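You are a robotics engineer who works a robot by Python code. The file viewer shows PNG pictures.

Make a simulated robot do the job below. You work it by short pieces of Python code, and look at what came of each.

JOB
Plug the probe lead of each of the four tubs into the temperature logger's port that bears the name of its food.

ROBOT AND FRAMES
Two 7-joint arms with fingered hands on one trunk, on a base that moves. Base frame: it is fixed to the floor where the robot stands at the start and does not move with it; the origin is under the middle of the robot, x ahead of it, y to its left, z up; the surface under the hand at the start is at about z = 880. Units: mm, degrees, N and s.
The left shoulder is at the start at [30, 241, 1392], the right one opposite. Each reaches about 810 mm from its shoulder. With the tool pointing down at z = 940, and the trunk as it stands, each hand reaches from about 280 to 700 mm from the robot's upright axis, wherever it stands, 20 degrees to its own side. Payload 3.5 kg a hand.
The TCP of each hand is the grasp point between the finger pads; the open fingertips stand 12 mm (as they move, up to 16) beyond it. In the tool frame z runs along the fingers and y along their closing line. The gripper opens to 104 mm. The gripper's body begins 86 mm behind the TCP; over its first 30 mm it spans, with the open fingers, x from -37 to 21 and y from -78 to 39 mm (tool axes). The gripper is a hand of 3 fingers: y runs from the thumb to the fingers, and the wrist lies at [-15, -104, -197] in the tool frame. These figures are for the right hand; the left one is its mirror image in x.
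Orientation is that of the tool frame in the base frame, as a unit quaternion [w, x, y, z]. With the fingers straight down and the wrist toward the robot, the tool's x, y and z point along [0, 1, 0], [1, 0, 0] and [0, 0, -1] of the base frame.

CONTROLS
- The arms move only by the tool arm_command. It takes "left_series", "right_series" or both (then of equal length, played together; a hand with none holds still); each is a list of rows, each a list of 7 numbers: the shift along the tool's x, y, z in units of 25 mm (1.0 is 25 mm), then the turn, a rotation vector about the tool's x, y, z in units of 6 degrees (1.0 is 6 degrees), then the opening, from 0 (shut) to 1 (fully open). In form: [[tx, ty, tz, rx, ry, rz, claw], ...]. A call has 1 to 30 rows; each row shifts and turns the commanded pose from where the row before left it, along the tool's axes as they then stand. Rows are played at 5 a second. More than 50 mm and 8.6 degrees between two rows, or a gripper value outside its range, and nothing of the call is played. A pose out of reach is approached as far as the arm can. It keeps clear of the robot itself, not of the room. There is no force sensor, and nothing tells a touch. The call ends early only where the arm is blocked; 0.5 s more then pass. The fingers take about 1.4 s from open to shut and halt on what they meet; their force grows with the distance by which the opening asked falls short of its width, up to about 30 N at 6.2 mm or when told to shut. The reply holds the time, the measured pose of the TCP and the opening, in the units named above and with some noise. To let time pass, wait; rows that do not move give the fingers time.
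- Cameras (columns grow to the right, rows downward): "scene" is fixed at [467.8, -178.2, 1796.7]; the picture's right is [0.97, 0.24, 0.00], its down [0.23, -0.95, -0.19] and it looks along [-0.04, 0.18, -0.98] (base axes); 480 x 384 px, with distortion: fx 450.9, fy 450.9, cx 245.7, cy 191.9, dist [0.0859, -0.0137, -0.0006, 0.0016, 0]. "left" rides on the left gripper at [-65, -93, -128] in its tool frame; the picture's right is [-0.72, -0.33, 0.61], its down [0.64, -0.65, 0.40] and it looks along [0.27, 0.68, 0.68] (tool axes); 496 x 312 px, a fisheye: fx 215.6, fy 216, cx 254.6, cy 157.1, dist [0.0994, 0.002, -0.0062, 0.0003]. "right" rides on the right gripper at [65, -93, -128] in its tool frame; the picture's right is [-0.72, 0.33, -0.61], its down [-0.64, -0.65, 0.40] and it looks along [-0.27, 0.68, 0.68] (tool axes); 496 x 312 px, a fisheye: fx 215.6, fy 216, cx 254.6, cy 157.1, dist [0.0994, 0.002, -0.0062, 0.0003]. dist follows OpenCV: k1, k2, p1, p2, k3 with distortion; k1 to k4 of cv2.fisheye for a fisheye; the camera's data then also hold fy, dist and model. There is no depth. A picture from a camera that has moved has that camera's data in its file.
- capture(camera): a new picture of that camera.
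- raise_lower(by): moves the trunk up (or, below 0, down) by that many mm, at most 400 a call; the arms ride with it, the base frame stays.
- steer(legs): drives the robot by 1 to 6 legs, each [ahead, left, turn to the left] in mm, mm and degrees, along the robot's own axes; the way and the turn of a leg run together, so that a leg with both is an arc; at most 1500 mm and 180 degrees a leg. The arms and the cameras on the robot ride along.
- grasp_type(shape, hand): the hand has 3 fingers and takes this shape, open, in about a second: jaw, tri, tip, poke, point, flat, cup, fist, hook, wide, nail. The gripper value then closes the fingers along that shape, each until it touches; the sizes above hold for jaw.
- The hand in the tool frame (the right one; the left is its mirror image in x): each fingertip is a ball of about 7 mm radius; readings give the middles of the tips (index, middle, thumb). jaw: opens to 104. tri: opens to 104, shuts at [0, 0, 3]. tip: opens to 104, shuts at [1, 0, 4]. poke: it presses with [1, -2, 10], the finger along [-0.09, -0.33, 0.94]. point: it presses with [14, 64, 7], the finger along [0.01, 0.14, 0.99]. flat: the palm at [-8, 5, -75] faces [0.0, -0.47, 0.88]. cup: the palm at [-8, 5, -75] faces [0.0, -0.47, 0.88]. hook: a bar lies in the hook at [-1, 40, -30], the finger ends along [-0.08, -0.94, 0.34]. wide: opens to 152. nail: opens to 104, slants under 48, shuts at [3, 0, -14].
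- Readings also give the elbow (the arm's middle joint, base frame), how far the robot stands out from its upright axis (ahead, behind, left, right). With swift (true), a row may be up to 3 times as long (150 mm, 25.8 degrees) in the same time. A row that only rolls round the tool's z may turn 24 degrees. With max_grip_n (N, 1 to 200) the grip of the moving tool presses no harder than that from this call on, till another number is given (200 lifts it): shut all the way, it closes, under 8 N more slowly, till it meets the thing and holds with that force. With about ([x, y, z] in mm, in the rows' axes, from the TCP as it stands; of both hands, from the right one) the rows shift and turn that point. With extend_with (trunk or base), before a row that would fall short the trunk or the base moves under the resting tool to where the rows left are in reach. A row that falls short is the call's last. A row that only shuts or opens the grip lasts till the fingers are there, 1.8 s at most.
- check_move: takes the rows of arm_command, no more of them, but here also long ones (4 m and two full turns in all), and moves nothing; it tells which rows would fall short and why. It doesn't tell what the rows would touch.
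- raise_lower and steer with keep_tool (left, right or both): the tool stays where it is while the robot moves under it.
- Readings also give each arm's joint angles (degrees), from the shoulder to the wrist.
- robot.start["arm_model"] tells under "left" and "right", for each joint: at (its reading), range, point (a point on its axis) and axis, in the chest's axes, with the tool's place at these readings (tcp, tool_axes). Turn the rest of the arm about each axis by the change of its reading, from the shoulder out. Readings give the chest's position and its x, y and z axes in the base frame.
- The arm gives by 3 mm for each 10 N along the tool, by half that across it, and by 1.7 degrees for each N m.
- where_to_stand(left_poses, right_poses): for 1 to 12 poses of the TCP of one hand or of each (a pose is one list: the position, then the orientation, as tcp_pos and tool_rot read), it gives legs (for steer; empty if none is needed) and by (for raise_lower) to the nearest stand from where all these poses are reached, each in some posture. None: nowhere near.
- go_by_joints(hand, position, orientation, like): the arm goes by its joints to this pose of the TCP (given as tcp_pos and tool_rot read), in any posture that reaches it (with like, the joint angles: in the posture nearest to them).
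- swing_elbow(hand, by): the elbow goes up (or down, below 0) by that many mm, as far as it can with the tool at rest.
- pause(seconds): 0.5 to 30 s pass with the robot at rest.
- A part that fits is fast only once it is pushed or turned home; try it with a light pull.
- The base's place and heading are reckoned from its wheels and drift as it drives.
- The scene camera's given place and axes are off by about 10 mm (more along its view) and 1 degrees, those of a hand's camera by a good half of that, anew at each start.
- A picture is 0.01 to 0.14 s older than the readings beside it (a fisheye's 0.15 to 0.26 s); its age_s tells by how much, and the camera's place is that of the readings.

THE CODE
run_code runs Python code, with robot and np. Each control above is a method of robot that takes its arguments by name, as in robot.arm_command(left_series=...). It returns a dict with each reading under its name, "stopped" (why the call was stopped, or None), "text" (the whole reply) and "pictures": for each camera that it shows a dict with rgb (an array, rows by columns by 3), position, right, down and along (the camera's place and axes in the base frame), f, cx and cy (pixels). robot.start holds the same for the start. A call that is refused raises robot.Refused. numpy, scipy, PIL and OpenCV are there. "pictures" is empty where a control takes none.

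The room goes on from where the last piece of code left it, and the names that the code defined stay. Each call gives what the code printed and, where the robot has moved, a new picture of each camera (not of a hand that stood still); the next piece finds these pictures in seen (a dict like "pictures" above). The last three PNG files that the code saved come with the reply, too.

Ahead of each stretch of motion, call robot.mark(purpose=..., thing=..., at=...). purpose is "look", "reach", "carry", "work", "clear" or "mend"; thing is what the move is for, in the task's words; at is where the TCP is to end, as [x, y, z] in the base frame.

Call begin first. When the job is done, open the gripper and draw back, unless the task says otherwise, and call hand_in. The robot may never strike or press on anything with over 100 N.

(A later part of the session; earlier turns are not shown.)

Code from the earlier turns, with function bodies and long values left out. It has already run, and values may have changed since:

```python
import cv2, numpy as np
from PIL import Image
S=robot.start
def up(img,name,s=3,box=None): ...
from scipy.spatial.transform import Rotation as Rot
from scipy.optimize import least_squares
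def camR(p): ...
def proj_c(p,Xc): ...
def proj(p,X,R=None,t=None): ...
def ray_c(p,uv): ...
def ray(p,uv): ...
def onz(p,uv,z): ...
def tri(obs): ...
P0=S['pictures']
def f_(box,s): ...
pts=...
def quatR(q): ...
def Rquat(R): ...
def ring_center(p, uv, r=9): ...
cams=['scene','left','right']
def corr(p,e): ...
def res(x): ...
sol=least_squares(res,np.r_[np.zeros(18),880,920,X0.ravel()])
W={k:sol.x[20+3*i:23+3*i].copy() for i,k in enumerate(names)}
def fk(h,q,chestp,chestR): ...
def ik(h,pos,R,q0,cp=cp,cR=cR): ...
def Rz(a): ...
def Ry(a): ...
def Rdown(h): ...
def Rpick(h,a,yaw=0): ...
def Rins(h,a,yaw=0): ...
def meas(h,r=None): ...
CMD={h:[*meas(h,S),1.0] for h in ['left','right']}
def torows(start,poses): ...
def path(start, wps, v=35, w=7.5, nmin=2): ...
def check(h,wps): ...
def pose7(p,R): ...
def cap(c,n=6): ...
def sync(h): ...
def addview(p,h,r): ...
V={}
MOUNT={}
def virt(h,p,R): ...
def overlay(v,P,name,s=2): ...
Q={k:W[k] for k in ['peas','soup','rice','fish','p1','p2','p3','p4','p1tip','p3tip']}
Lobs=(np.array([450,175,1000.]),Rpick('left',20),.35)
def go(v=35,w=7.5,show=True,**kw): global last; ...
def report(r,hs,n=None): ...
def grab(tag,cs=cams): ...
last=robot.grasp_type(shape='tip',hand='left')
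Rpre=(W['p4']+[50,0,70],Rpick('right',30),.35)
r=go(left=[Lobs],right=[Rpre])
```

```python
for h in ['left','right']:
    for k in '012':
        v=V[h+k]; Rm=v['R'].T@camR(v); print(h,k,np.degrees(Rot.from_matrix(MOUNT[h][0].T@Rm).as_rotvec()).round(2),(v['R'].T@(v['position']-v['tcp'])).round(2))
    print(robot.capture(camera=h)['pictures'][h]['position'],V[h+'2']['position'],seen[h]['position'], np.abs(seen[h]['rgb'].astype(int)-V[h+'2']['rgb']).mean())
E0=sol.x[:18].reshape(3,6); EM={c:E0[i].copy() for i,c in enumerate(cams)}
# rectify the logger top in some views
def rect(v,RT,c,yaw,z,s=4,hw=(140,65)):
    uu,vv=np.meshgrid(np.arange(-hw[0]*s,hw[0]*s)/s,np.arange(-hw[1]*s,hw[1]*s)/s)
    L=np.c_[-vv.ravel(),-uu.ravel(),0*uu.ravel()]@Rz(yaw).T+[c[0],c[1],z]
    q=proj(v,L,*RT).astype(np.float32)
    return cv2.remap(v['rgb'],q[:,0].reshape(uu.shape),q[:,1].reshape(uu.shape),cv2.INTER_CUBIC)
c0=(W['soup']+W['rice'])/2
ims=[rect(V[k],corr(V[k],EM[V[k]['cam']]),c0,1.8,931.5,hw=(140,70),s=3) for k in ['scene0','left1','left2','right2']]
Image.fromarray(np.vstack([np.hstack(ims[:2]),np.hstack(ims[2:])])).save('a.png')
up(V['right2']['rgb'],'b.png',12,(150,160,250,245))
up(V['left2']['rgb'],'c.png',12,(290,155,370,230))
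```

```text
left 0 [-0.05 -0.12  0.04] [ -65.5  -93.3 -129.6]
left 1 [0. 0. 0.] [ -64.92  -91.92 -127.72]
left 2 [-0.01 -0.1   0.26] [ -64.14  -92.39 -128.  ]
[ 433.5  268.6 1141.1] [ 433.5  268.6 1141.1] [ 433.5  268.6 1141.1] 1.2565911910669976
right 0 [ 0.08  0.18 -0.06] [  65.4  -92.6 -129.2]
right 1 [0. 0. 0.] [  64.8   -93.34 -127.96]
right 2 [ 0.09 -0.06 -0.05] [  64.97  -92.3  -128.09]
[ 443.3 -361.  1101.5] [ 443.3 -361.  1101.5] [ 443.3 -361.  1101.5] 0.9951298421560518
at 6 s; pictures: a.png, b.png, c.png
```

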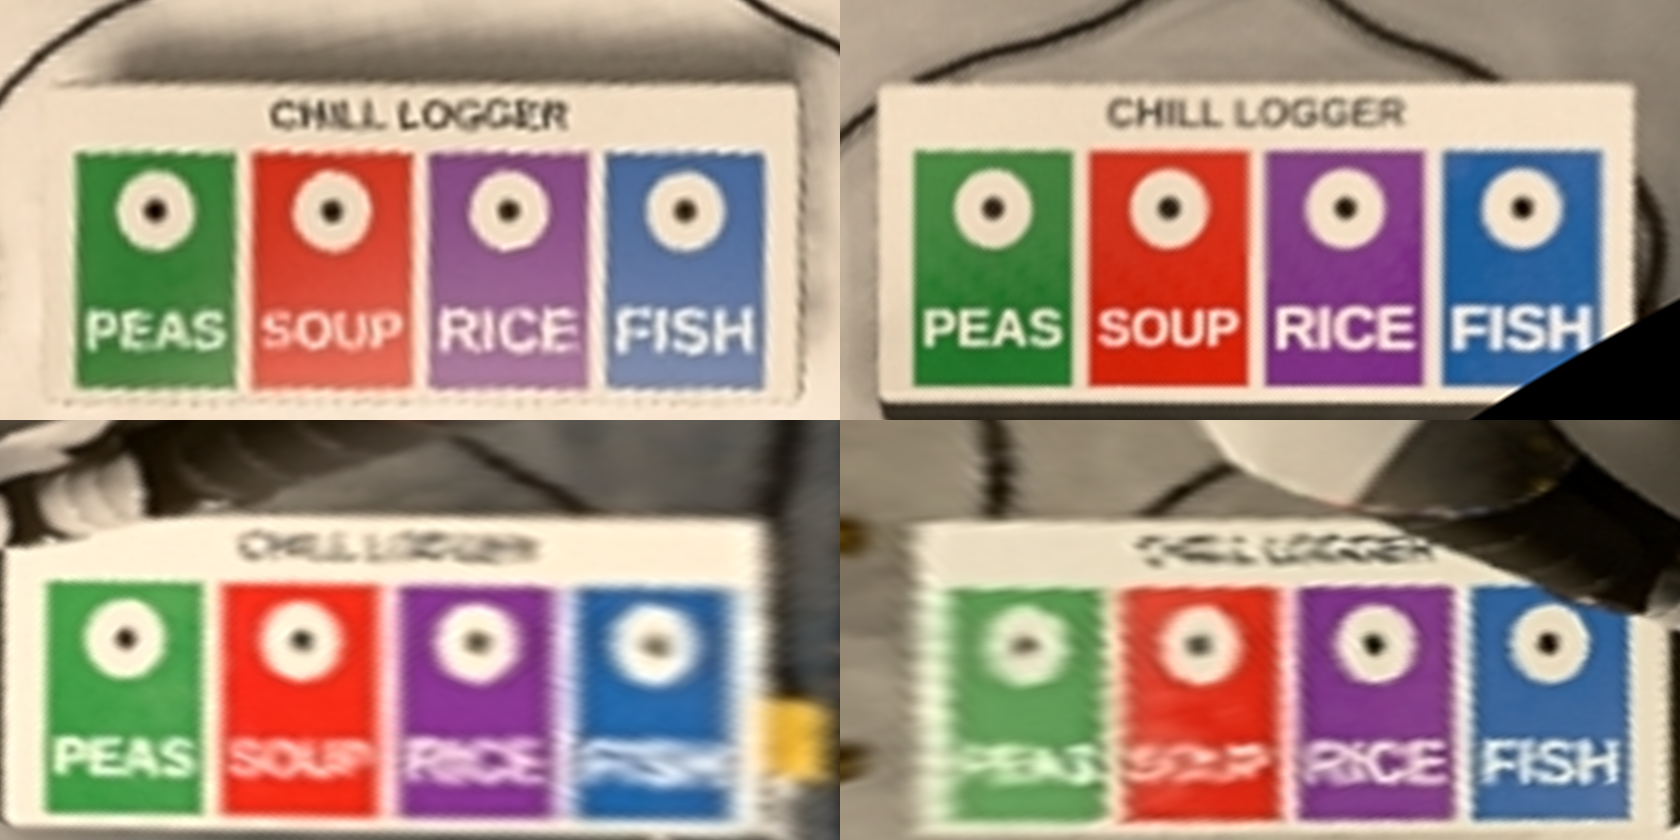

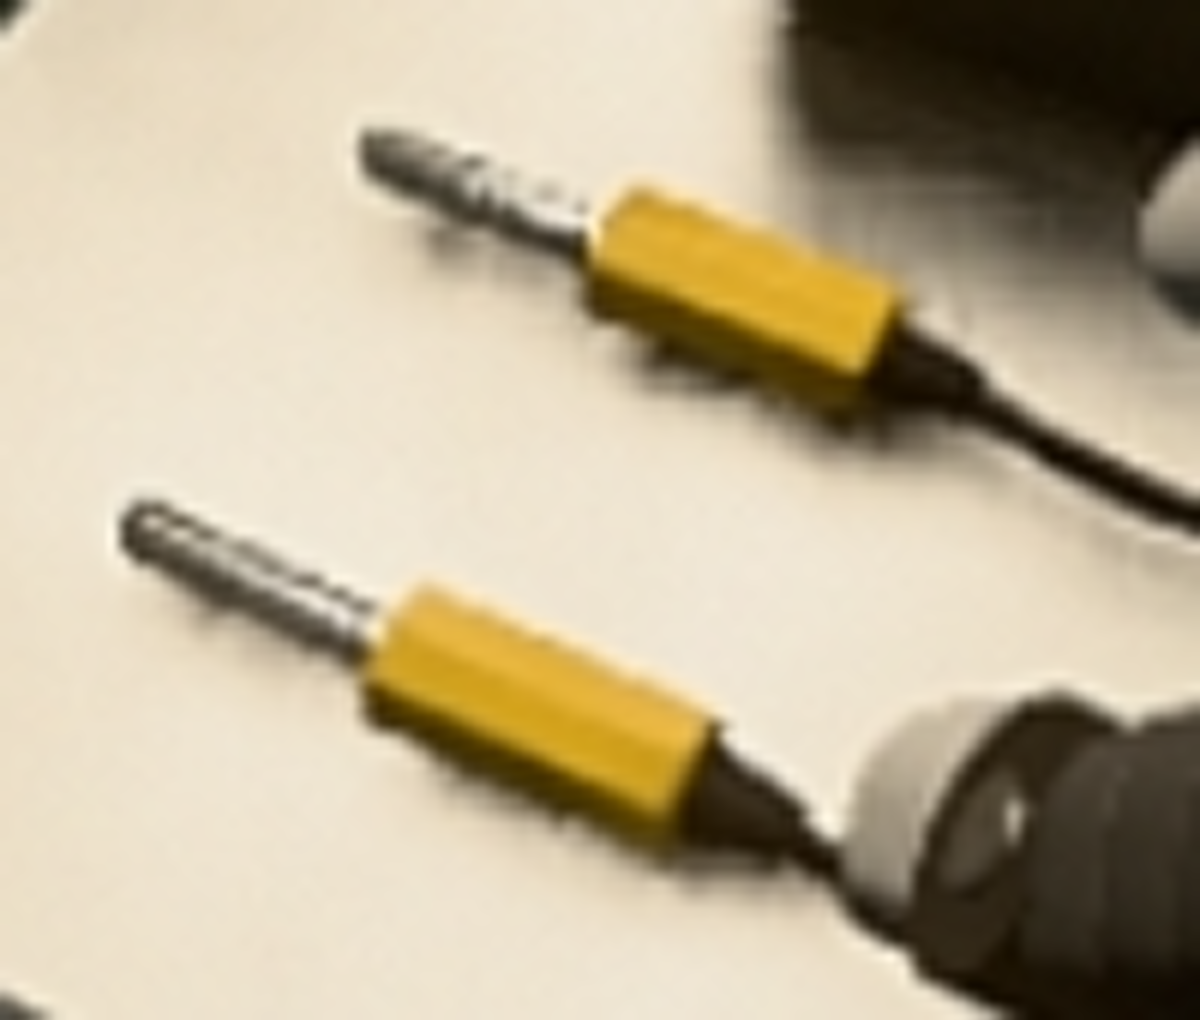

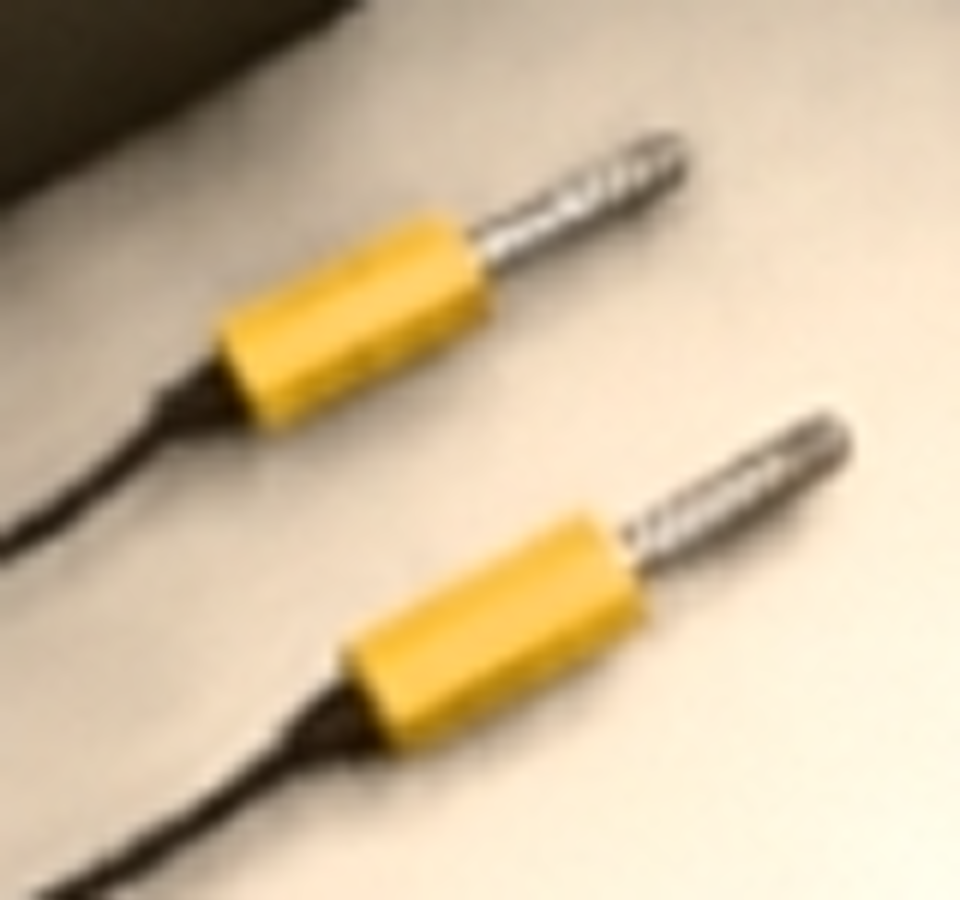

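```python
from scipy.ndimage import map_coordinates
from scipy.spatial import ConvexHull
PORT={'peas':1.5,'soup':.5,'rice':-.5,'fish':-1.5}
# parameters by name
PAR={'log':np.array([*c0[:2],931.5,1.8]),'lm':np.array([58.8,13.3,26.6,-58.5,19.5]),'zt':np.array([881.5]),
     'pm':np.array([30.,8.,28.,3.1])}
for c in cams: PAR['m_'+c]=EM[c].copy()
for k,yw in [('p1',0),('p2',-1.5),('p3',2),('p4',0)]: PAR[k]=np.array([*W[k][:2],yw])
def vpose(k,P):
    v=V[k]; e=P['m_'+v['cam']]+P.get('v_'+k,0); return corr(v,e)
def port(n,P=None):
    P=P or PAR; return P['log'][:3]+Rz(P['log'][3])@np.array([0,PORT[n]*P['lm'][0],0])
# logger samples: linear in the model parameters
def logsamples():
    A=[];N=[]
    for n,o in PORT.items():
        for t in np.arange(0,360,15):
            c,s=np.cos(np.radians(t)),np.sin(np.radians(t)); A.append([[0,c,0,0,0],[o,s,0,0,0]]); N.append([-c,-s])
        for t in np.linspace(.06,.94,14):
            if .08<t<.4: continue
            for sg in (1,-1): A.append([[0,0,0,1-t,t],[o,0,sg,0,0]]); N.append([0,sg])
        for t in np.linspace(-.85,.85,10):
            A.append([[0,0,0,1,0],[o,0,t,0,0]]); N.append([-1,0])
            if abs(t)>.3: A.append([[0,0,0,0,1],[o,0,t,0,0]]); N.append([1,0])
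    return np.array(A,float),np.array(N,float)
LA,LN=logsamples()   # normal points to the white side
def logpts(P,idx=slice(None),off=0):
    L=LA[idx]@P['lm']+off*LN[idx]; return np.c_[L,np.zeros(len(L))]@Rz(P['log'][3]).T+P['log'][:3]
def samp(img,q): return map_coordinates(img,[q[...,1],q[...,0]],order=3,mode='nearest')
def edge(img,q,n,rng,mincon):
    # img rises along n; returns offsets and validity
    t=np.arange(-rng-1.5,rng+1.5001,.25); pr=samp(img,q[:,None]+t[None,:,None]*n[:,None])
    g=np.gradient(pr,axis=1); g=cv2.GaussianBlur(g,(7,1),1.5); gi=g.copy(); gi[:,:6]=-1e9; gi[:,-6:]=-1e9
    j=gi.argmax(1); i=np.arange(len(q)); a,b,c=g[i,j-1],g[i,j],g[i,j+1]
    off=t[j]+.25*np.clip(.5*(a-c)/np.minimum(a-2*b+c,-1e-9),-1,1)
    con=pr[i,np.minimum(j+6,len(t)-1)]-pr[i,np.maximum(j-6,0)]
    ok=(con>mincon)&(j>6)&(j<len(t)-7)&(q[:,0]>3)&(q[:,1]>3)&(q[:,0]<img.shape[1]-4)&(q[:,1]<img.shape[0]-4)
    return off,ok
def meas_log(k,rng):
    v=V[k];RT=vpose(k,PAR); X=logpts(PAR); q=proj(v,X,*RT)
    T=np.c_[-LN[:,1],LN[:,0],0*LN[:,0]]@Rz(PAR['log'][3]).T
    tq=proj(v,X+T*.5,*RT)-q; n=np.c_[tq[:,1],-tq[:,0]]; n/=np.linalg.norm(n,axis=1)[:,None]
    dq=proj(v,logpts(PAR,off=1),*RT)-q; sc=(dq*n).sum(1); n*=np.sign(sc)[:,None]; sc=abs(sc)
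    im=v['rgb'].astype(float); mn=im.min(2); sat=im.max(2)-mn
    off,ok=edge(mn,q,n,rng,45); m=q+off[:,None]*n
    ok&=(samp(sat,m-1.5*n)>45)&(samp(mn,m+1.3*n)>110)&(sc*5.5>1.9)&(samp(im[...,0]-im[...,2]-1.5*abs(im[...,0]-im[...,1]),m-1.5*n)<70)
    return dict(kind='log',k=k,idx=np.where(ok)[0],m=m[ok],n=n[ok])
# plug: frame with x toward the rear (cable), pin toward -x, z up when it lies
def plugpose(name,P):
    p=P[name]
    if len(p)==3: return np.array([p[0],p[1],P['zt'][0]+P['pm'][1]*.866]),Rz(p[2])
    return p[:3],Rot.from_rotvec(np.radians(p[3:])).as_matrix()@PR0[name]
PR0={}
HEX=np.array([[sx*.5,np.cos(t),np.sin(t)] for sx in(-1,1) for t in np.radians(np.arange(0,360,60))])
def plugframe(name,k,P):
    c,R=plugpose(name,P)
    if name.startswith('h'):
        tp,tR=toolpose(k,P); return tp+tR@c,tR@R
    return c,R
def bodypts(name,k,P,U):
    c,R=plugframe(name,k,P); return c+(U*P['pm'][[0,1,1]])@R.T
def yel(rgb):
    im=rgb.astype(float); return 255*((im[...,0]+im[...,1])/2-im[...,2])/((im[...,0]+im[...,1])/2+25)
def meas_body(name,k,rng):
    v=V[k];RT=vpose(k,PAR); q=proj(v,bodypts(name,k,PAR,HEX),*RT); hv=ConvexHull(q).vertices; U=[];N=[]
    for a,b in zip(hv,np.roll(hv,-1)):
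        L=np.linalg.norm(q[b]-q[a]); d=(q[b]-q[a])/L; n=np.array([-d[1],d[0]]); n*=np.sign(n@(q.mean(0)-q[a]))
        m=int(L/1.0)
        for t in (np.arange(m)+.5)/max(m,1):
            if min(t,1-t)*L>1.0: U.append(HEX[a]*(1-t)+HEX[b]*t);N.append(n)
    U=np.array(U);n=np.array(N); qq=proj(v,bodypts(name,k,PAR,U),*RT)
    im=v['rgb'].astype(float); y1=yel(v['rgb']); y2=(im[...,0]+im[...,1])/2-im[...,2]
    o1,ok1=edge(y1,qq,n,rng,40); o2,ok2=edge(y2,qq,n,rng,25)
    off=np.where(ok1&ok2,(o1+o2)/2,np.where(ok1,o1,o2)); ok=(ok1|ok2); m=qq+off[:,None]*n
    ok&=samp(y1,m+1.5*n)>110
    return dict(kind='body',k=k,name=name,U=U[ok],m=m[ok],n=n[ok])
def tipc(name,k,P):
    c,R=plugframe(name,k,P); return c-R[:,0]*(P['pm'][0]/2+P['pm'][2]-P['pm'][3])   # centre of the tip's ball
def mres(M,P):
    k=M['k'];v=V[k];RT=vpose(k,P)
    if M['kind']=='log': return (((proj(v,logpts(P,M['idx']),*RT)-M['m'])*M['n']).sum(1)+P['b_'+v['cam']][0])/.35
    if M['kind']=='body': return (((proj(v,bodypts(M['name'],k,P,M['U']),*RT)-M['m'])*M['n']).sum(1)+P['b_'+v['cam']][1])/.6
    if M['kind']=='tip': return (proj(v,tipc(M['name'],k,P),*RT)[0]-M['m'])/M.get('sd',.3)
    if M['kind']=='port': return (proj(v,port(M['name'],P),*RT)[0]-M['m'])/M.get('sd',.3)
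    if M['kind']=='pt': return (proj(v,P[M['name']],*RT)[0]-M['m'])/M.get('sd',.5)
for c in cams: PAR['b_'+c]=np.zeros(2)
def prior(P,free):
    r=[]
    for k in free:
        if k=='m_scene': r+=list(P[k]/[7,7,12,.7,.7,.7])
        elif k[:2]=='m_': r+=list(P[k]/[4,4,4,.5,.5,.5])
        elif k[:2]=='v_': r+=list(P[k]/[.25,.25,.25,.04,.04,.04])
        elif k[:2]=='b_': r+=list(P[k]/.3)
        elif k=='pm': r+=list((P[k]-[30,8,28,3.1])/[3,1,3,.1])
        elif k[0]=='h' and len(P[k])==6: r+=list(P[k][3:]/[30,30,30])
    return np.array(r)
def solve(Ms,free,loss='soft_l1',verbose=True):
    sz=np.cumsum([0]+[len(PAR[k]) for k in free])
    def unp(x):
        P=dict(PAR)
        for i,k in enumerate(free): P[k]=x[sz[i]:sz[i+1]]
        return P
    def f(x):
        P=unp(x); r=np.concatenate([mres(M,P) for M in Ms]); r=np.sign(r)*np.sqrt(4*np.log1p(r*r/4))
        return np.r_[r,prior(P,free)]
    s=least_squares(f,np.concatenate([PAR[k] for k in free]),x_scale='jac',max_nfev=30,diff_step=None)
    PAR.update({k:v.copy() for k,v in unp(s.x).items()})
    sd=np.sqrt(np.diag(np.linalg.pinv(s.jac.T@s.jac)))
    if verbose:
        for i,k in enumerate(free): print(k,PAR[k].round(2),sd[sz[i]:sz[i+1]].round(2))
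    return s
MP=[]
f3=f_((0,0),3)
for n in PORT:
    for c,uv in pts[n].items(): MP.append(dict(kind='port',k=c+'0',name=n,m=uv))
for k,d in {'right2':dict(peas=(878,233),soup=(861,272),rice=(840,324),fish=(811,393)),'left2':dict(peas=(797,423),soup=(756,360),rice=(723,313),fish=(697,273))}.items():
    for n,uv in d.items(): MP.append(dict(kind='port',k=k,name=n,m=f3(*uv),sd=.4))
MX=[]
for n in ['hs','hf','hp','hr','x1','x2','x3']:
    PAR['q'+n]=W[n].copy()
    for c,uv in pts[n].items(): MX.append(dict(kind='pt',k=c+'0',name='q'+n,m=uv,sd=.6))
fb=f_((150,160),12);fc=f_((290,155),12)
MT=[dict(kind='tip',k='right2',name='p3',m=fb(385,153)),dict(kind='tip',k='right2',name='p4',m=fb(150,530)),
    dict(kind='tip',k='left2',name='p2',m=fc(662,158)),dict(kind='tip',k='left2',name='p1',m=fc(824,440))]
g=f_((310,210),10); MT+=[dict(kind='tip',k='left0',name='p1',m=g(368,608)),dict(kind='tip',k='left0',name='p2',m=g(594,508))]
g=f_((30,220),10); MT+=[dict(kind='tip',k='right0',name='p3',m=g(407,790))]
g=f_((160,90),8); MT+=[dict(kind='tip',k='scene0',name=n,m=g(*uv),sd=.5) for n,uv in [('p1',(590,223)),('p2',(526,356)),('p3',(187,1613))]]
QF=['q'+n for n in ['hs','hf','hp','hr','x1','x2','x3']]
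s=solve(MP+MX+MT,['log','zt','p1','p2','p3','m_scene','m_left','m_right']+QF,verbose=False)
print({k:PAR[k].round(2) for k in ['log','zt','m_scene','m_left','m_right']})
s=solve(MP+MX+MT,['log','lm','zt','p1','p2','p3','m_scene','m_left','m_right']+QF,verbose=False)
PAR['lm'][1:]=np.array([13.3,26.6,-58.5,19.5])*PAR['lm'][0]/58.8
print({k:PAR[k].round(2) for k in ['log','lm','zt','m_scene','m_left','m_right']},s.cost)
```

```text
{'log': array([422.89, -48.97, 940.12,   1.75]), 'zt': array([888.12]), 'm_scene': array([ -0.42,  -8.34, -19.7 ,   0.67,  -0.41,  -0.47]), 'm_left': array([-6.74, -3.18, -9.79,  0.87, -0.99,  0.47]), 'm_right': array([ 9.61, -9.2 , -6.95, -0.16,  0.02, -0.02])}
code11:109: RuntimeWarning: invalid value encountered in sqrt
  sd=np.sqrt(np.diag(np.linalg.pinv(s.jac.T@s.jac)))
{'log': array([423.1 , -49.89, 934.35,   1.8 ]), 'lm': array([ 60.12,  13.6 ,  27.2 , -59.81,  19.94]), 'zt': array([883.68]), 'm_scene': array([  0.22,  -4.83, -23.02,   0.79,  -0.45,  -0.56]), 'm_left': array([-6.76, -0.33, -7.76,  0.86, -0.69,  0.24]), 'm_right': array([ 8.77, -2.56, -2.81,  0.23, -0.08,  0.29])} 28.67561995783782
at 6 s; pictures: none, as the robot has not moved
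```

```python
PAR['p4']=np.array([*onz(dict(V['right2'],**dict(zip(['right','down','along'],vpose('right2',PAR)[0].T)),position=vpose('right2',PAR)[1]),fb(535,715),PAR['zt'][0]+7)[:2],0.])
print(PAR['p4'],PAR['p3'],PAR['p2'],PAR['p1'])
LV=['scene0','left0','right0','left1','right1','left2','right2']
BV={'p1':['scene0','left0','left1','left2'],'p2':['scene0','left0','left1','left2'],'p3':['scene0','right0','right1','right2'],'p4':['scene0','right0','right1','right2']}
for k in LV:
    if k[:5]!='scene': PAR['v_'+k]=np.zeros(6)
BASE=['log','lm','zt','pm','m_scene','m_left','m_right','b_scene','b_left','b_right']
import time
for rng in [2.2,1.5,1.2]:
    t0=time.time()
    ML=[meas_log(k,rng) for k in LV]; MB=[meas_body(n,k,rng+.5) for n in BV for k in BV[n]]
    s=solve(ML+MB+MX+MT,BASE+list(BV)+QF+(['v_'+k for k in LV[1:]] if rng<1.3 else []),verbose=rng<1.3)
    print(rng,s.cost,len(s.fun),time.time()-t0)
for M in ML+MB: r=mres(M,PAR); print(M['kind'],M['k'],M.get('name'),len(r),np.sqrt((r**2).mean()).round(2),end=' | ')
print([mres(M,PAR).round(1) for M in MT])
```

```text
[ 388.12260915 -269.98720651    0.        ] [ 381.5618578  -231.18150815  -14.23962688] [380.66147838 115.82383575  -5.14286235] [386.72145272 167.36126009  10.70340287]
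2.2 425.64131832783403 1632 17.526023387908936
1.5 346.35648025956937 1619 10.739654541015625
log [421.65 -50.16 927.25   1.67] [0.67 0.27 2.51 0.07]
lm [ 60.32  13.33  27.35 -61.    19.95] [0.13 0.11 0.12 0.17 0.13]
zt [878.61] [2.71]
pm [29.37  6.95 30.55  3.1 ] [0.41 0.22 0.31 0.1 ]
m_scene [  1.64  -1.98 -20.75   0.91  -0.62  -0.44] [3.97 2.53 1.31 0.15 0.25 0.09]
m_left [-3.09  0.67 -5.99  0.49 -0.67  0.49] [1.25 1.45 1.03 0.1  0.08 0.07]
m_right [4.65 1.11 0.6  0.11 0.1  0.3 ] [1.12 1.62 1.19 0.1  0.09 0.08]
b_scene [-0.07  0.08] [0.06 0.12]
b_left [-0.14 -0.21] [0.07 0.14]
b_right [-0.12 -0.04] [0.07 0.16]
p1 [387.12 170.97  12.61] [0.78 0.62 0.6 ]
p2 [381.25 119.15  -1.84] [0.73 0.46 0.41]
p3 [ 382.87 -223.23   -1.44] [0.87 0.49 0.63]
p4 [ 3.8655e+02 -2.7118e+02 -3.7000e-01] [0.89 0.5  0.38]
qhs [746.02 113.77 977.07] [1.47 1.22 3.16]
qhf [7.5229e+02 1.0000e-02 9.7800e+02] [1.43 0.97 3.18]
qhp [ 752.48 -110.62  977.  ] [1.4  0.88 3.17]
qhr [ 732.32 -228.59  976.19] [1.35 0.98 3.2 ]
qx1 [592.29  20.66 878.69] [1.25 1.02 3.56]
qx2 [546.81 -64.13 878.74] [1.11 0.8  3.42]
qx3 [ 586.19 -132.83  878.16] [1.2  0.83 3.5 ]
v_left0 [-0.32 -0.1  -0.02  0.07 -0.    0.05] [0.21 0.22 0.21 0.03 0.03 0.03]
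v_right0 [-0.17 -0.11 -0.4   0.   -0.08  0.  ] [0.22 0.22 0.22 0.04 0.03 0.03]
v_left1 [0.39 0.17 0.01 0.   0.07 0.05] [0.21 0.21 0.21 0.03 0.03 0.03]
v_right1 [ 0.12  0.13  0.4   0.01  0.05 -0.03] [0.22 0.22 0.22 0.04 0.04 0.04]
v_left2 [-0.08 -0.07 -0.01 -0.07 -0.07 -0.1 ] [0.24 0.24 0.24 0.04 0.04 0.04]
v_right2 [ 0.08 -0.01  0.   -0.01  0.03  0.03] [0.25 0.24 0.24 0.04 0.04 0.04]
1.2 181.46327746336001 1671 15.117717504501343
log scene0 None 220 0.33 | log left0 None 229 0.36 | log right0 None 113 0.38 | log left1 None 224 0.36 | log right1 None 88 0.39 | log left2 None 155 0.58 | log right2 None 149 0.37 | code12:15: RuntimeWarning: Mean of empty slice.
  for M in ML+MB: r=mres(M,PAR); print(M['kind'],M['k'],M.get('name'),len(r),np.sqrt((r**2).mean()).round(2),end=' | ')
numpy/_core/_methods.py:144: RuntimeWarning: invalid value encountered in scalar divide
  ret = ret.dtype.type(ret / rcount)
body scene0 p1 0 nan | body left0 p1 0 nan | body left1 p1 1 0.95 | body left2 p1 20 1.49 | body scene0 p2 24 0.3 | body left0 p2 34 0.45 | body left1 p2 40 0.5 | body left2 p2 45 0.84 | body scene0 p3 11 0.32 | body right0 p3 12 0.58 | body right1 p3 5 0.65 | body right2 p3 14 1.16 | body scene0 p4 26 0.16 | body right0 p4 34 0.3 | body right1 p4 41 0.31 | body right2 p4 60 0.36 | [array([-0.5, -0.3]), array([-0.6, -0.4]), array([ 0.2, -0.2]), array([0.4, 1.1]), array([-2.1, -1.4]), array([-0.7, -1. ]), array([-0.8, -0.2]), array([-0.4, -0.5]), array([-0. , -0.2]), array([-0.6,  0.1])]
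at 6 s; pictures: none, as the robot has not moved
```

```python
def cv_(k,P=None):
    R,t=vpose(k,P or PAR); return dict(V[k],right=R[:,0],down=R[:,1],along=R[:,2],position=t)
za=PAR['zt'][0]+6
for n in ['p1','p3']:
    c=onz(cv_('scene0'),pts[n]['scene'],za); t=onz(cv_('scene0'),pts[n+'tip']['scene'],za); PAR[n]=np.array([c[0],c[1],np.degrees(np.arctan2(c[1]-t[1],c[0]-t[0]))]); print(PAR[n])
def draw(k,names=(),box=None,s=6,name='a.png',extra={},Ms=()):
    v=V[k];RT=vpose(k,PAR); box=box or (0,0,v['rgb'].shape[1],v['rgb'].shape[0])
    im=cv2.resize(v['rgb'][box[1]:box[3],box[0]:box[2]],None,fx=s,fy=s,interpolation=cv2.INTER_CUBIC).copy()
    T=lambda q:np.round(((q-box[:2]+.5)*s-.5)).astype(np.int32)
    for u in T(proj(v,logpts(PAR),*RT)): cv2.circle(im,tuple(u.tolist()),1,(255,0,255),-1)
    for n in PORT:
        ci=port(n)+np.array([[np.cos(t),np.sin(t),0] for t in np.linspace(0,6.28,20)])*3.3
        cv2.polylines(im,[T(proj(v,ci,*RT))],True,(0,255,255),1)
    for n in names:
        q=proj(v,bodypts(n,k,PAR,HEX),*RT); cv2.polylines(im,[T(q[ConvexHull(q).vertices])],True,(0,0,255),1)
        c,R=plugframe(n,k,PAR); tc=tipc(n,k,PAR); sp=np.random.RandomState(0).randn(300,3); sp*=PAR['pm'][3]/np.linalg.norm(sp,axis=1)[:,None]
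        ring=np.array([[0,np.cos(t),np.sin(t)] for t in np.linspace(0,6.28,20)])*PAR['pm'][3]
        q=proj(v,np.r_[tc+sp,c-R[:,0]*PAR['pm'][0]/2+ring@R.T],*RT); cv2.polylines(im,[T(q[ConvexHull(q).vertices])],True,(255,0,0),1)
    for M in Ms:
        if M['k']==k:
            for u in T(np.atleast_2d(M['m'])): cv2.circle(im,tuple(u.tolist()),1,(0,200,0),-1)
    for n,X in extra.items():
        u=T(proj(v,X,*RT))[0]; cv2.drawMarker(im,tuple(u.tolist()),(0,255,0),cv2.MARKER_CROSS,10); cv2.putText(im,n,(int(u[0])+5,int(u[1])),0,.45,(0,200,0),1)
    if name: Image.fromarray(im).save(name)
    return im
_prior=prior
def prior(P,free):
    r=list(_prior(P,free))
    if 'qx1' in free: r+=[(P[k][2]-P['zt'][0]-2.5)/1.5 for k in['qx1','qx2','qx3']]
    return np.array(r)
for rng in [1.5,1.2]:
    ML=[meas_log(k,rng) for k in LV]; MB=[meas_body(n,k,rng+.5) for n in BV for k in BV[n]]
    s=solve(ML+MB+MX+MT,BASE+list(BV)+QF+['v_'+k for k in LV[1:]],verbose=rng<1.3)
for M in ML+MB: r=mres(M,PAR); print(M['kind'],M['k'],M.get('name'),len(r),np.sqrt((r**2).mean()).round(2),end=' | ')
print([mres(M,PAR).round(1) for M in MT])
def toolpose(k,P):
    v=V[k]; h=v['cam']; R=camR(v)@MOUNT[h][0].T; return v['position']-R@MOUNT[h][1],R
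def setmount():
    for h in ['left','right']:
        vs=[v for v in V.values() if v['cam']==h]
        MOUNT[h]=(Rot.from_matrix([v['R'].T@camR(v) for v in vs]).mean().as_matrix(),np.mean([v['R'].T@(v['position']-v['tcp']) for v in vs],0))
setmount(); print(MOUNT)
def tipsw(k):
    p,R=toolpose(k,PAR); return {n:p+R@t for n,t in zip('imt',V[k]['tips'])}
draw('right2',['p3','p4'],(150,55,330,250),6,'a.png',tipsw('right2')); _=draw('left2',['p1','p2'],(205,65,370,255),6,'b.png',tipsw('left2'))
```

```text
[387.67141008 161.66507822   1.13091304]
[ 382.90641089 -221.94442358    1.91794307]
log [422.04 -50.22 928.68   1.69] [0.65 0.26 2.46 0.07]
lm [ 60.27  13.3   27.35 -60.97  19.95] [0.13 0.11 0.12 0.17 0.13]
zt [880.22] [2.66]
pm [30.13  7.15 30.09  3.1 ] [0.37 0.2  0.29 0.1 ]
m_scene [  2.43  -0.85 -21.25   0.99  -0.65  -0.44] [3.89 2.26 1.27 0.13 0.25 0.09]
m_left [-3.81  0.01 -6.45  0.51 -0.68  0.45] [1.22 1.42 1.01 0.1  0.08 0.07]
m_right [5.23 0.43 0.08 0.15 0.11 0.28] [1.1  1.58 1.17 0.1  0.08 0.08]
b_scene [-0.08  0.24] [0.06 0.11]
b_left [-0.16 -0.02] [0.07 0.13]
b_right [-0.13  0.13] [0.07 0.15]
p1 [3.8860e+02 1.6104e+02 2.0000e-02] [0.7  0.53 0.4 ]
p2 [381.68 118.88  -1.89] [0.72 0.45 0.41]
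p3 [ 383.38 -221.89    0.44] [0.85 0.4  0.37]
p4 [ 3.8727e+02 -2.7102e+02 -3.3000e-01] [0.87 0.49 0.37]
qhs [745.95 113.56 978.61] [1.45 1.21 3.12]
qhf [ 7.5220e+02 -8.0000e-02  9.7961e+02] [1.41 0.97 3.13]
qhp [ 752.37 -110.56  978.69] [1.39 0.88 3.13]
qhr [ 732.22 -228.35  977.95] [1.34 0.97 3.15]
qx1 [591.88  20.14 882.13] [1.05 0.96 2.94]
qx2 [546.6  -64.31 882.  ] [0.98 0.8  2.92]
qx3 [ 585.73 -132.77  881.93] [1.03 0.84 2.94]
v_left0 [-0.31 -0.07 -0.03  0.07 -0.    0.06] [0.21 0.21 0.21 0.03 0.03 0.03]
v_right0 [-0.13 -0.12 -0.46 -0.   -0.08  0.01] [0.22 0.22 0.22 0.04 0.03 0.03]
v_left1 [0.4  0.17 0.02 0.   0.07 0.05] [0.21 0.21 0.2  0.03 0.03 0.03]
v_right1 [ 0.08  0.11  0.44  0.02  0.05 -0.04] [0.22 0.22 0.22 0.04 0.04 0.04]
v_left2 [-0.11 -0.09 -0.02 -0.07 -0.07 -0.11] [0.24 0.24 0.24 0.04 0.04 0.04]
v_right2 [ 0.07  0.01  0.03 -0.01  0.03  0.03] [0.25 0.24 0.24 0.04 0.04 0.04]
log scene0 None 220 0.33 | log left0 None 229 0.35 | log right0 None 113 0.37 | log left1 None 224 0.36 | log right1 None 92 0.41 | log left2 None 158 0.57 | log right2 None 149 0.38 | body scene0 p1 24 0.2 | body left0 p1 32 0.35 | body left1 p1 40 0.31 | body left2 p1 51 0.34 | body scene0 p2 24 0.24 | body left0 p2 34 0.37 | body left1 p2 42 0.44 | body left2 p2 46 0.83 | body scene0 p3 26 0.16 | body right0 p3 36 0.45 | body right1 p3 44 0.51 | body right2 p3 54 1.11 | body scene0 p4 28 0.29 | body right0 p4 36 0.27 | body right1 p4 45 0.34 | body right2 p4 63 0.49 | [array([-1. , -0.5]), array([-0.5, -0.4]), array([ 0.1, -0.4]), array([-0.5,  0.2]), array([-1.7, -2. ]), array([-1. , -1.1]), array([-0.7,  0. ]), array([-0.3, -0.1]), array([ 0. , -0.2]), array([-0.6,  0.3])]
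{'left': (array([[-0.71931659,  0.64091143,  0.26798542],
       [-0.32711931, -0.65282147,  0.68324014],
       [ 0.61284305,  0.40380276,  0.67923982]]), array([ -64.85223924,  -92.53625415, -128.44161235])), 'right': (array([[-0.7187908 , -0.64152004, -0.26793995],
       [ 0.32739625, -0.65233466,  0.68357237],
       [-0.61331189,  0.403623  ,  0.67892341]]), array([  65.05752171,  -92.74612704, -128.41907883]))}
at 6 s; pictures: a.png, b.png
```

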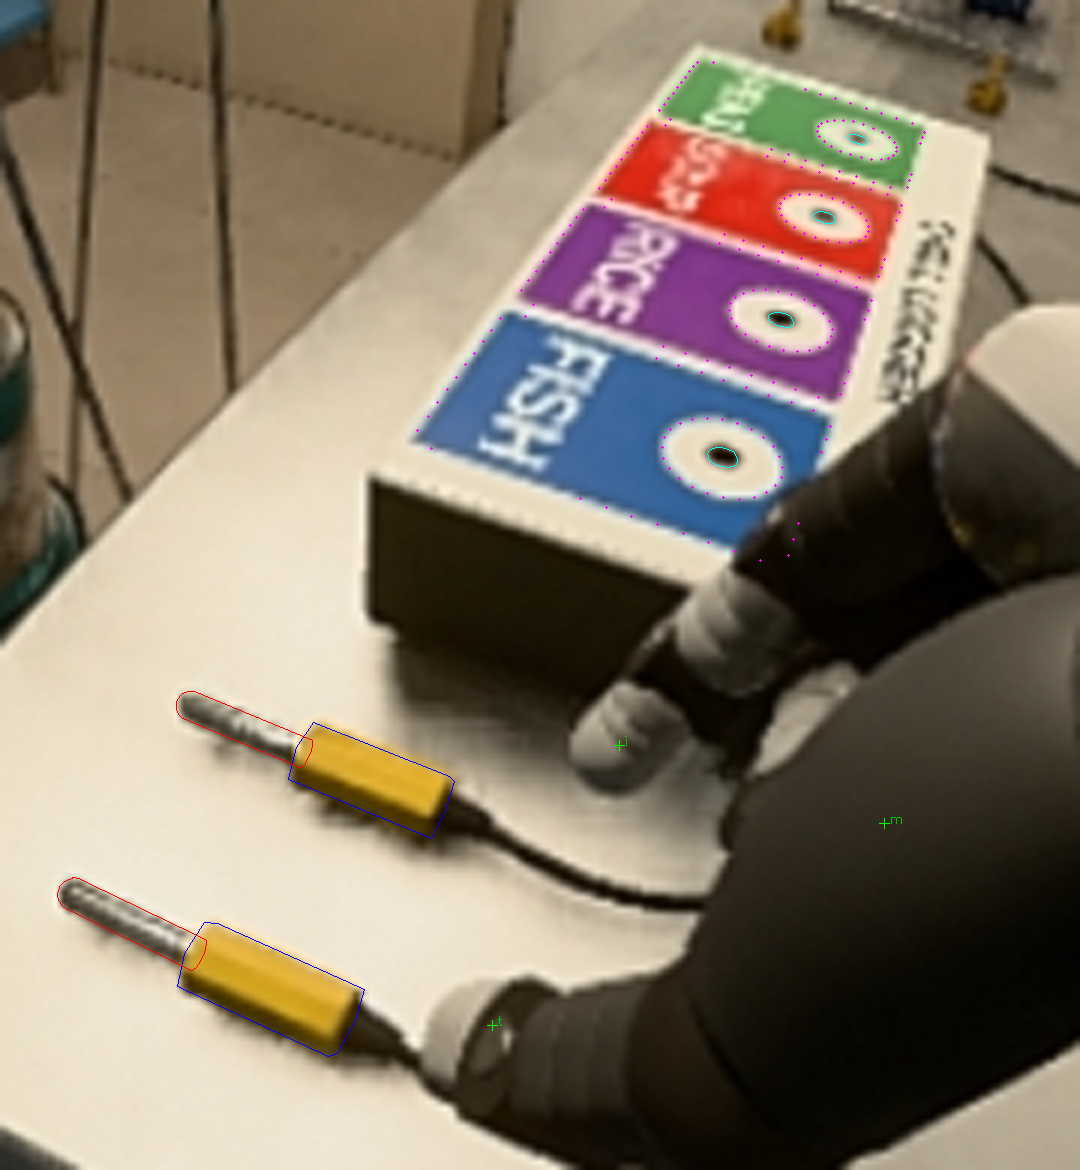

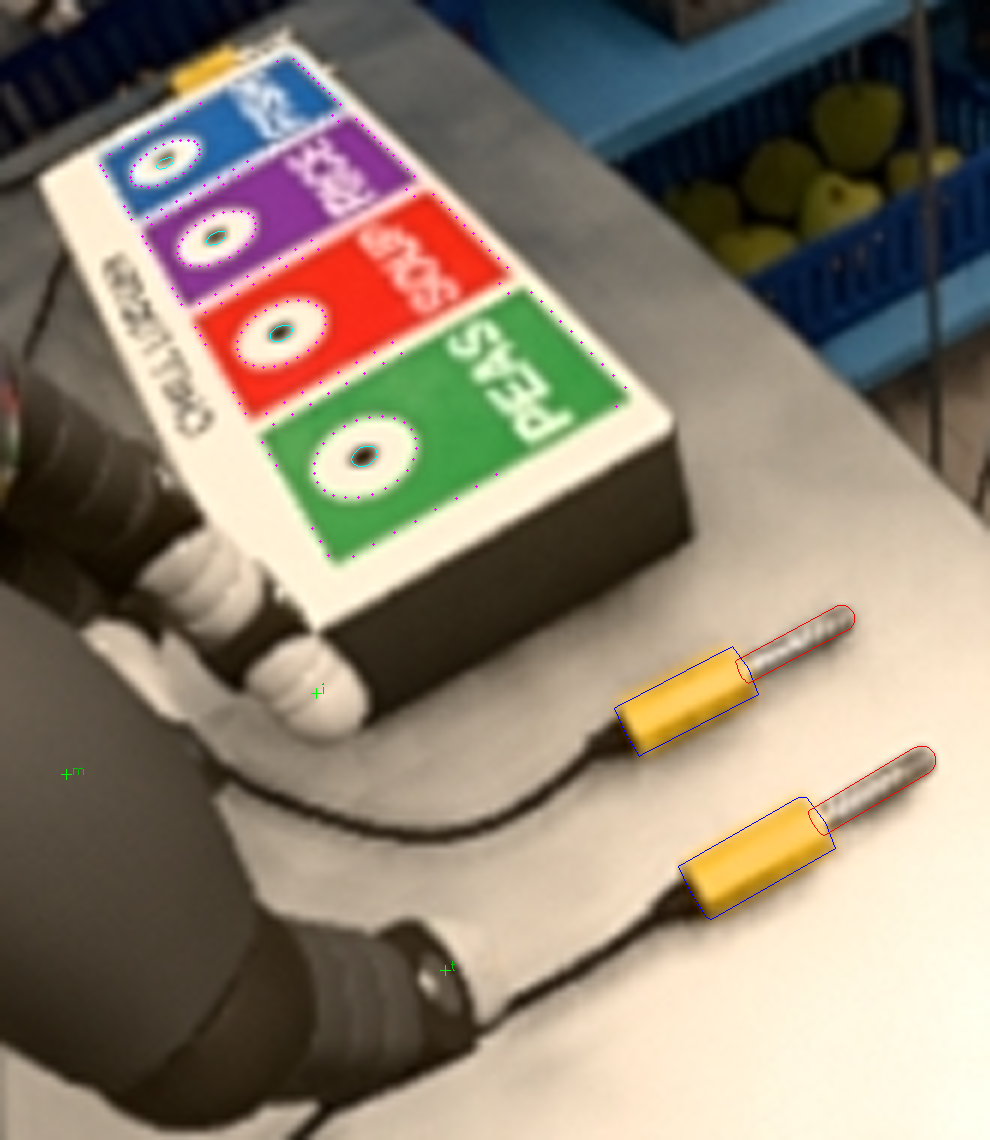

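```python
def tipzoom(k,which,hw=18,s=14):
    v=V[k];RT=vpose(k,PAR); X=tipsw(k)[which]; u=proj(v,X,*RT)[0]; b=np.round(u).astype(int)-hw
    im=cv2.resize(v['rgb'][b[1]:b[1]+2*hw,b[0]:b[0]+2*hw],None,fx=s,fy=s,interpolation=cv2.INTER_CUBIC).copy()
    sp=np.random.RandomState(0).randn(1500,3); sp*=7/np.linalg.norm(sp,axis=1)[:,None]
    q=proj(v,X+sp,*RT); cv2.polylines(im,[np.round((q[ConvexHull(q).vertices]-b+.5)*s-.5).astype(np.int32)],True,(255,0,0),1)
    return im
Image.fromarray(np.vstack([np.hstack([tipzoom(k,w) for k in ['right1','right2','left2']]) for w in 'it'])).save('a.png')
ex={k+w:tipsw(k)[w] for k in['right2','left2'] for w in 'it'}
_=draw('scene2',[],(205,295,275,375),12,'b.png',{k:v for k,v in ex.items() if k[0]=='r'})
_=draw('left2',[],(170,40,240,90),14,'c.png',{k:v for k,v in ex.items() if k[0]=='r'})
```

```text
at 6 s; pictures: a.png, b.png, c.png
```

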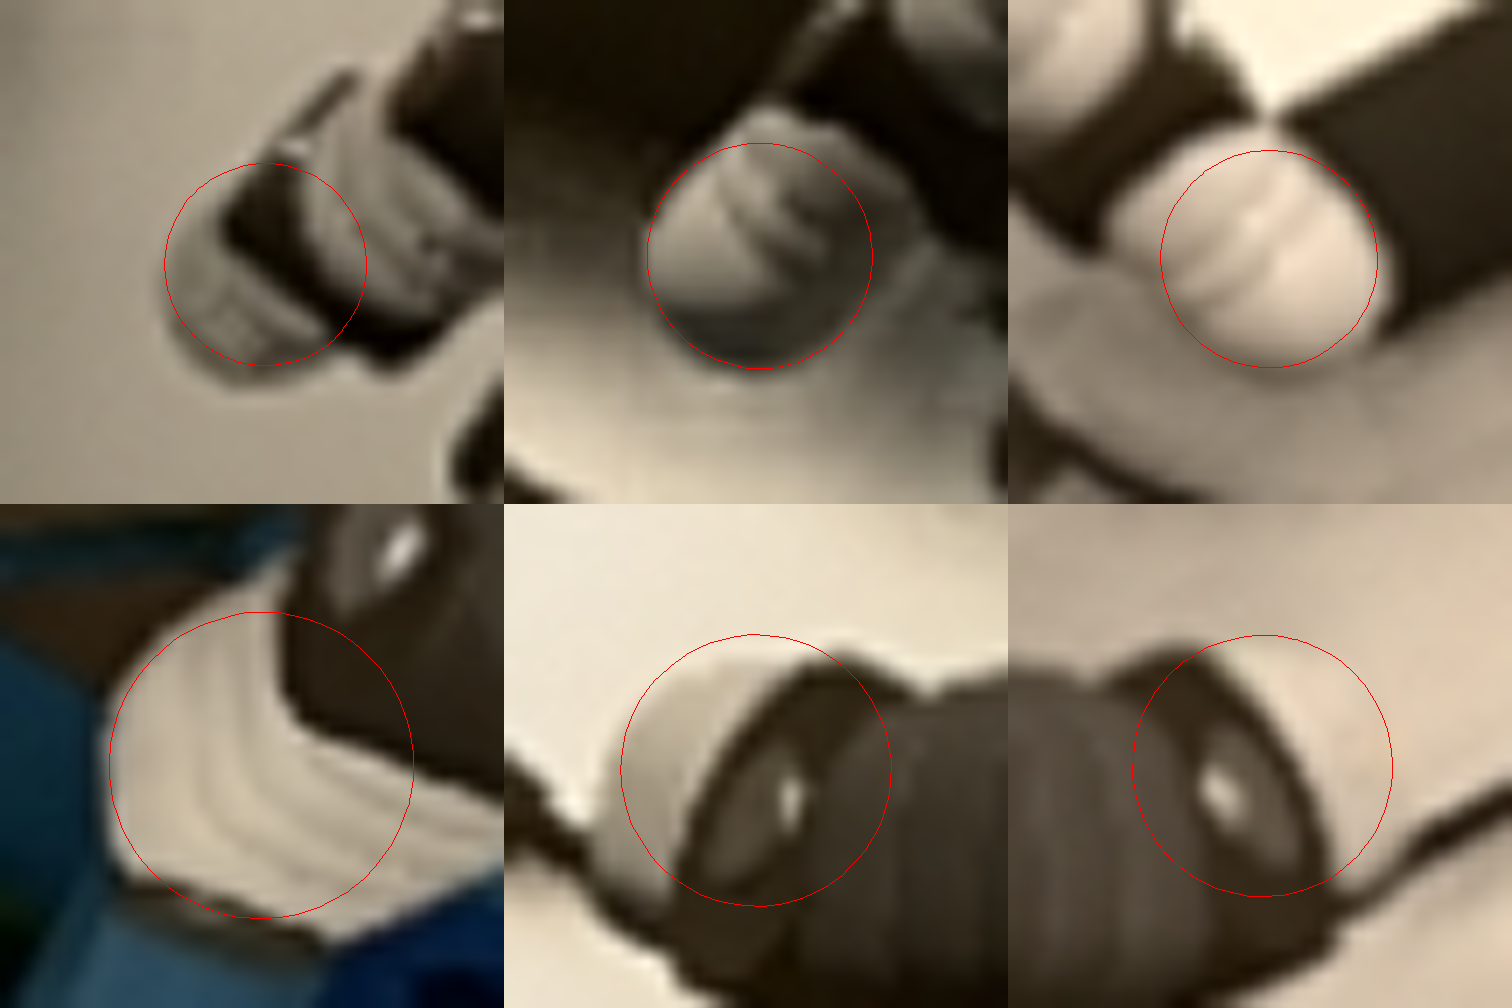

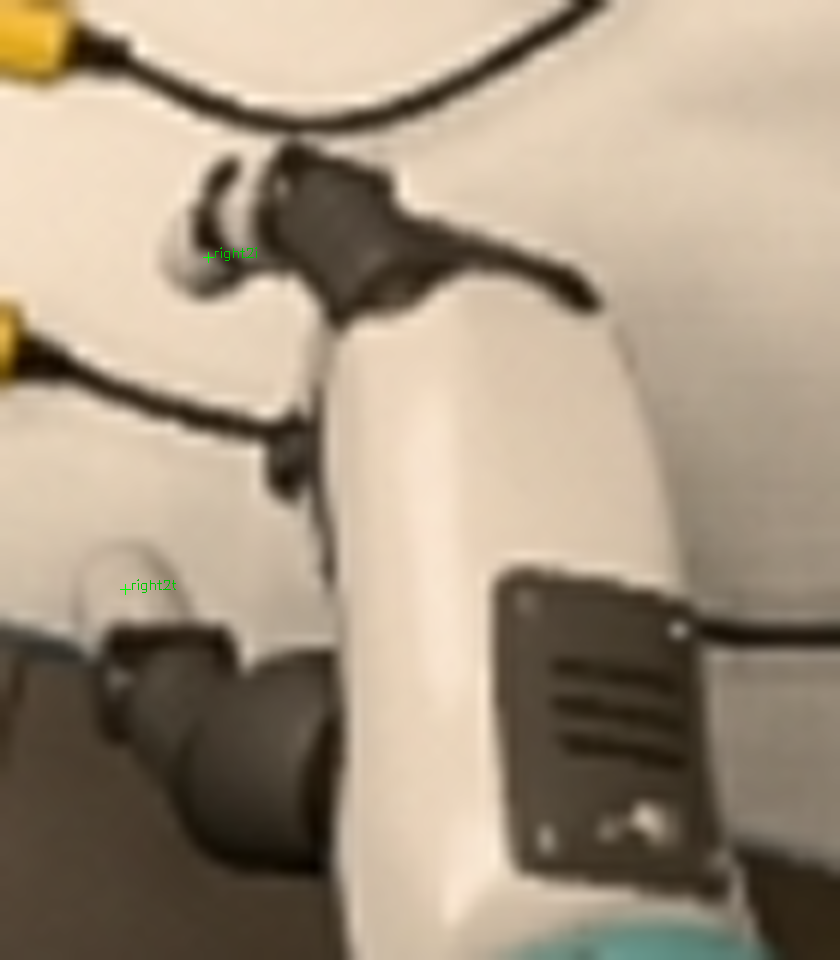

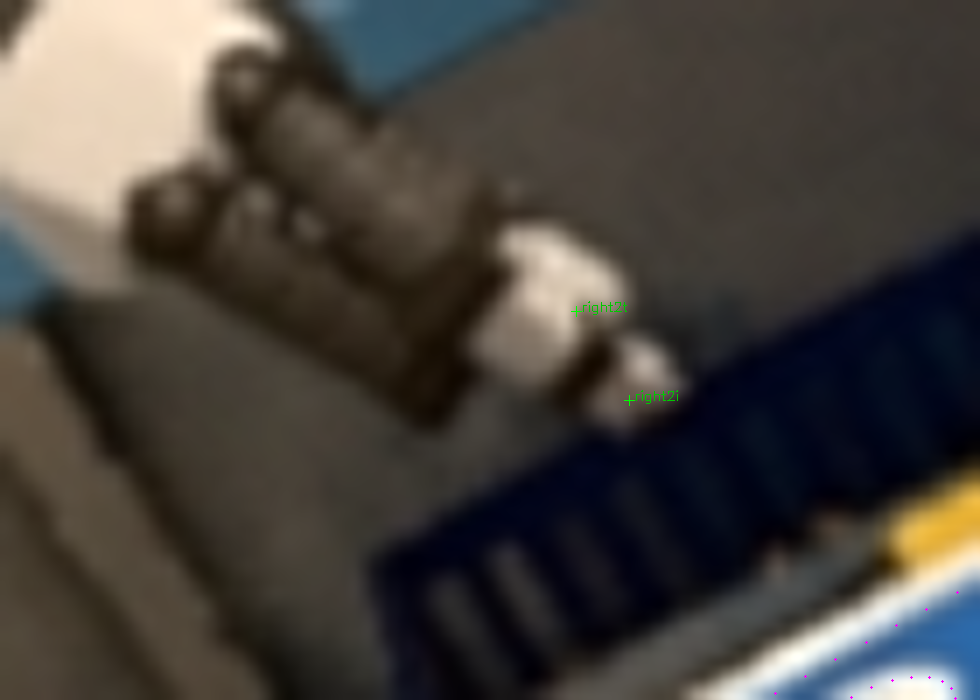

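```python
def exact(h):
    v=robot.capture(camera=h)['pictures'][h]; R=camR(v)@MOUNT[h][0].T; return v['position']-R@MOUNT[h][1],R
def err(h):
    p,R=exact(h); print(h,'exact',p.round(2),'err',(p-CMD[h][0]).round(2),np.degrees(Rot.from_matrix(R@CMD[h][1].T).as_rotvec()).round(2)); return p-CMD[h][0]
err('right');err('left')
def graspose(h,n,dz=0):
    c,R=plugpose(n,PAR); return np.array([c[0]+2.7,c[1],PAR['zt'][0]+10.6+dz]),Rpick(h,30,PAR[n][2])
gp,gR=graspose('right','p4'); print(gp)
robot.mark(purpose='reach',thing='plug of the PEAS probe lead',at=gp.round().tolist())
r=go(right=[(gp+[8,0,28],gR,.32),(gp+[0,0,9],gR,.30)],v=22)
err('right'); grab('3')
_=draw('right3',['p3','p4'],(170,100,330,250),7,'a.png',tipsw('right3'))
```

```text
right exact [ 434.82 -268.27  957.78] err [-1.02 -0.38 -0.76] [-0.    0.19  0.08]
left exact [450.26 175.26 998.71] err [ 0.26  0.26 -1.29] [-0.29 -0.09 -0.29]
[ 389.97235076 -271.02384966  890.82423588]
rows 5 stopped None t 7.9
right [ 388.3 -271.1  897.7] err [-1.7 -0.1 -2.1] [-0.12  0.27 -0.12] gap 30.2 [[0.1, 22.2, 3.6], [-9.1, -3.9, -47.2], [-0.7, -22.4, 3.6]] [40.8, 25.4, -24.7, 48.4, 73.8, -106.4, -76.8] [229.0, -360.7, 1130.1]
chest [17.9, -0.3, 1332.1] [-1.6, 0.7, 0.1]
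right exact [ 388.79 -271.51  897.16] err [-1.18 -0.48 -2.66] [-0.13  0.12 -0.21]
at 8 s; pictures: scene, right, a.png
```

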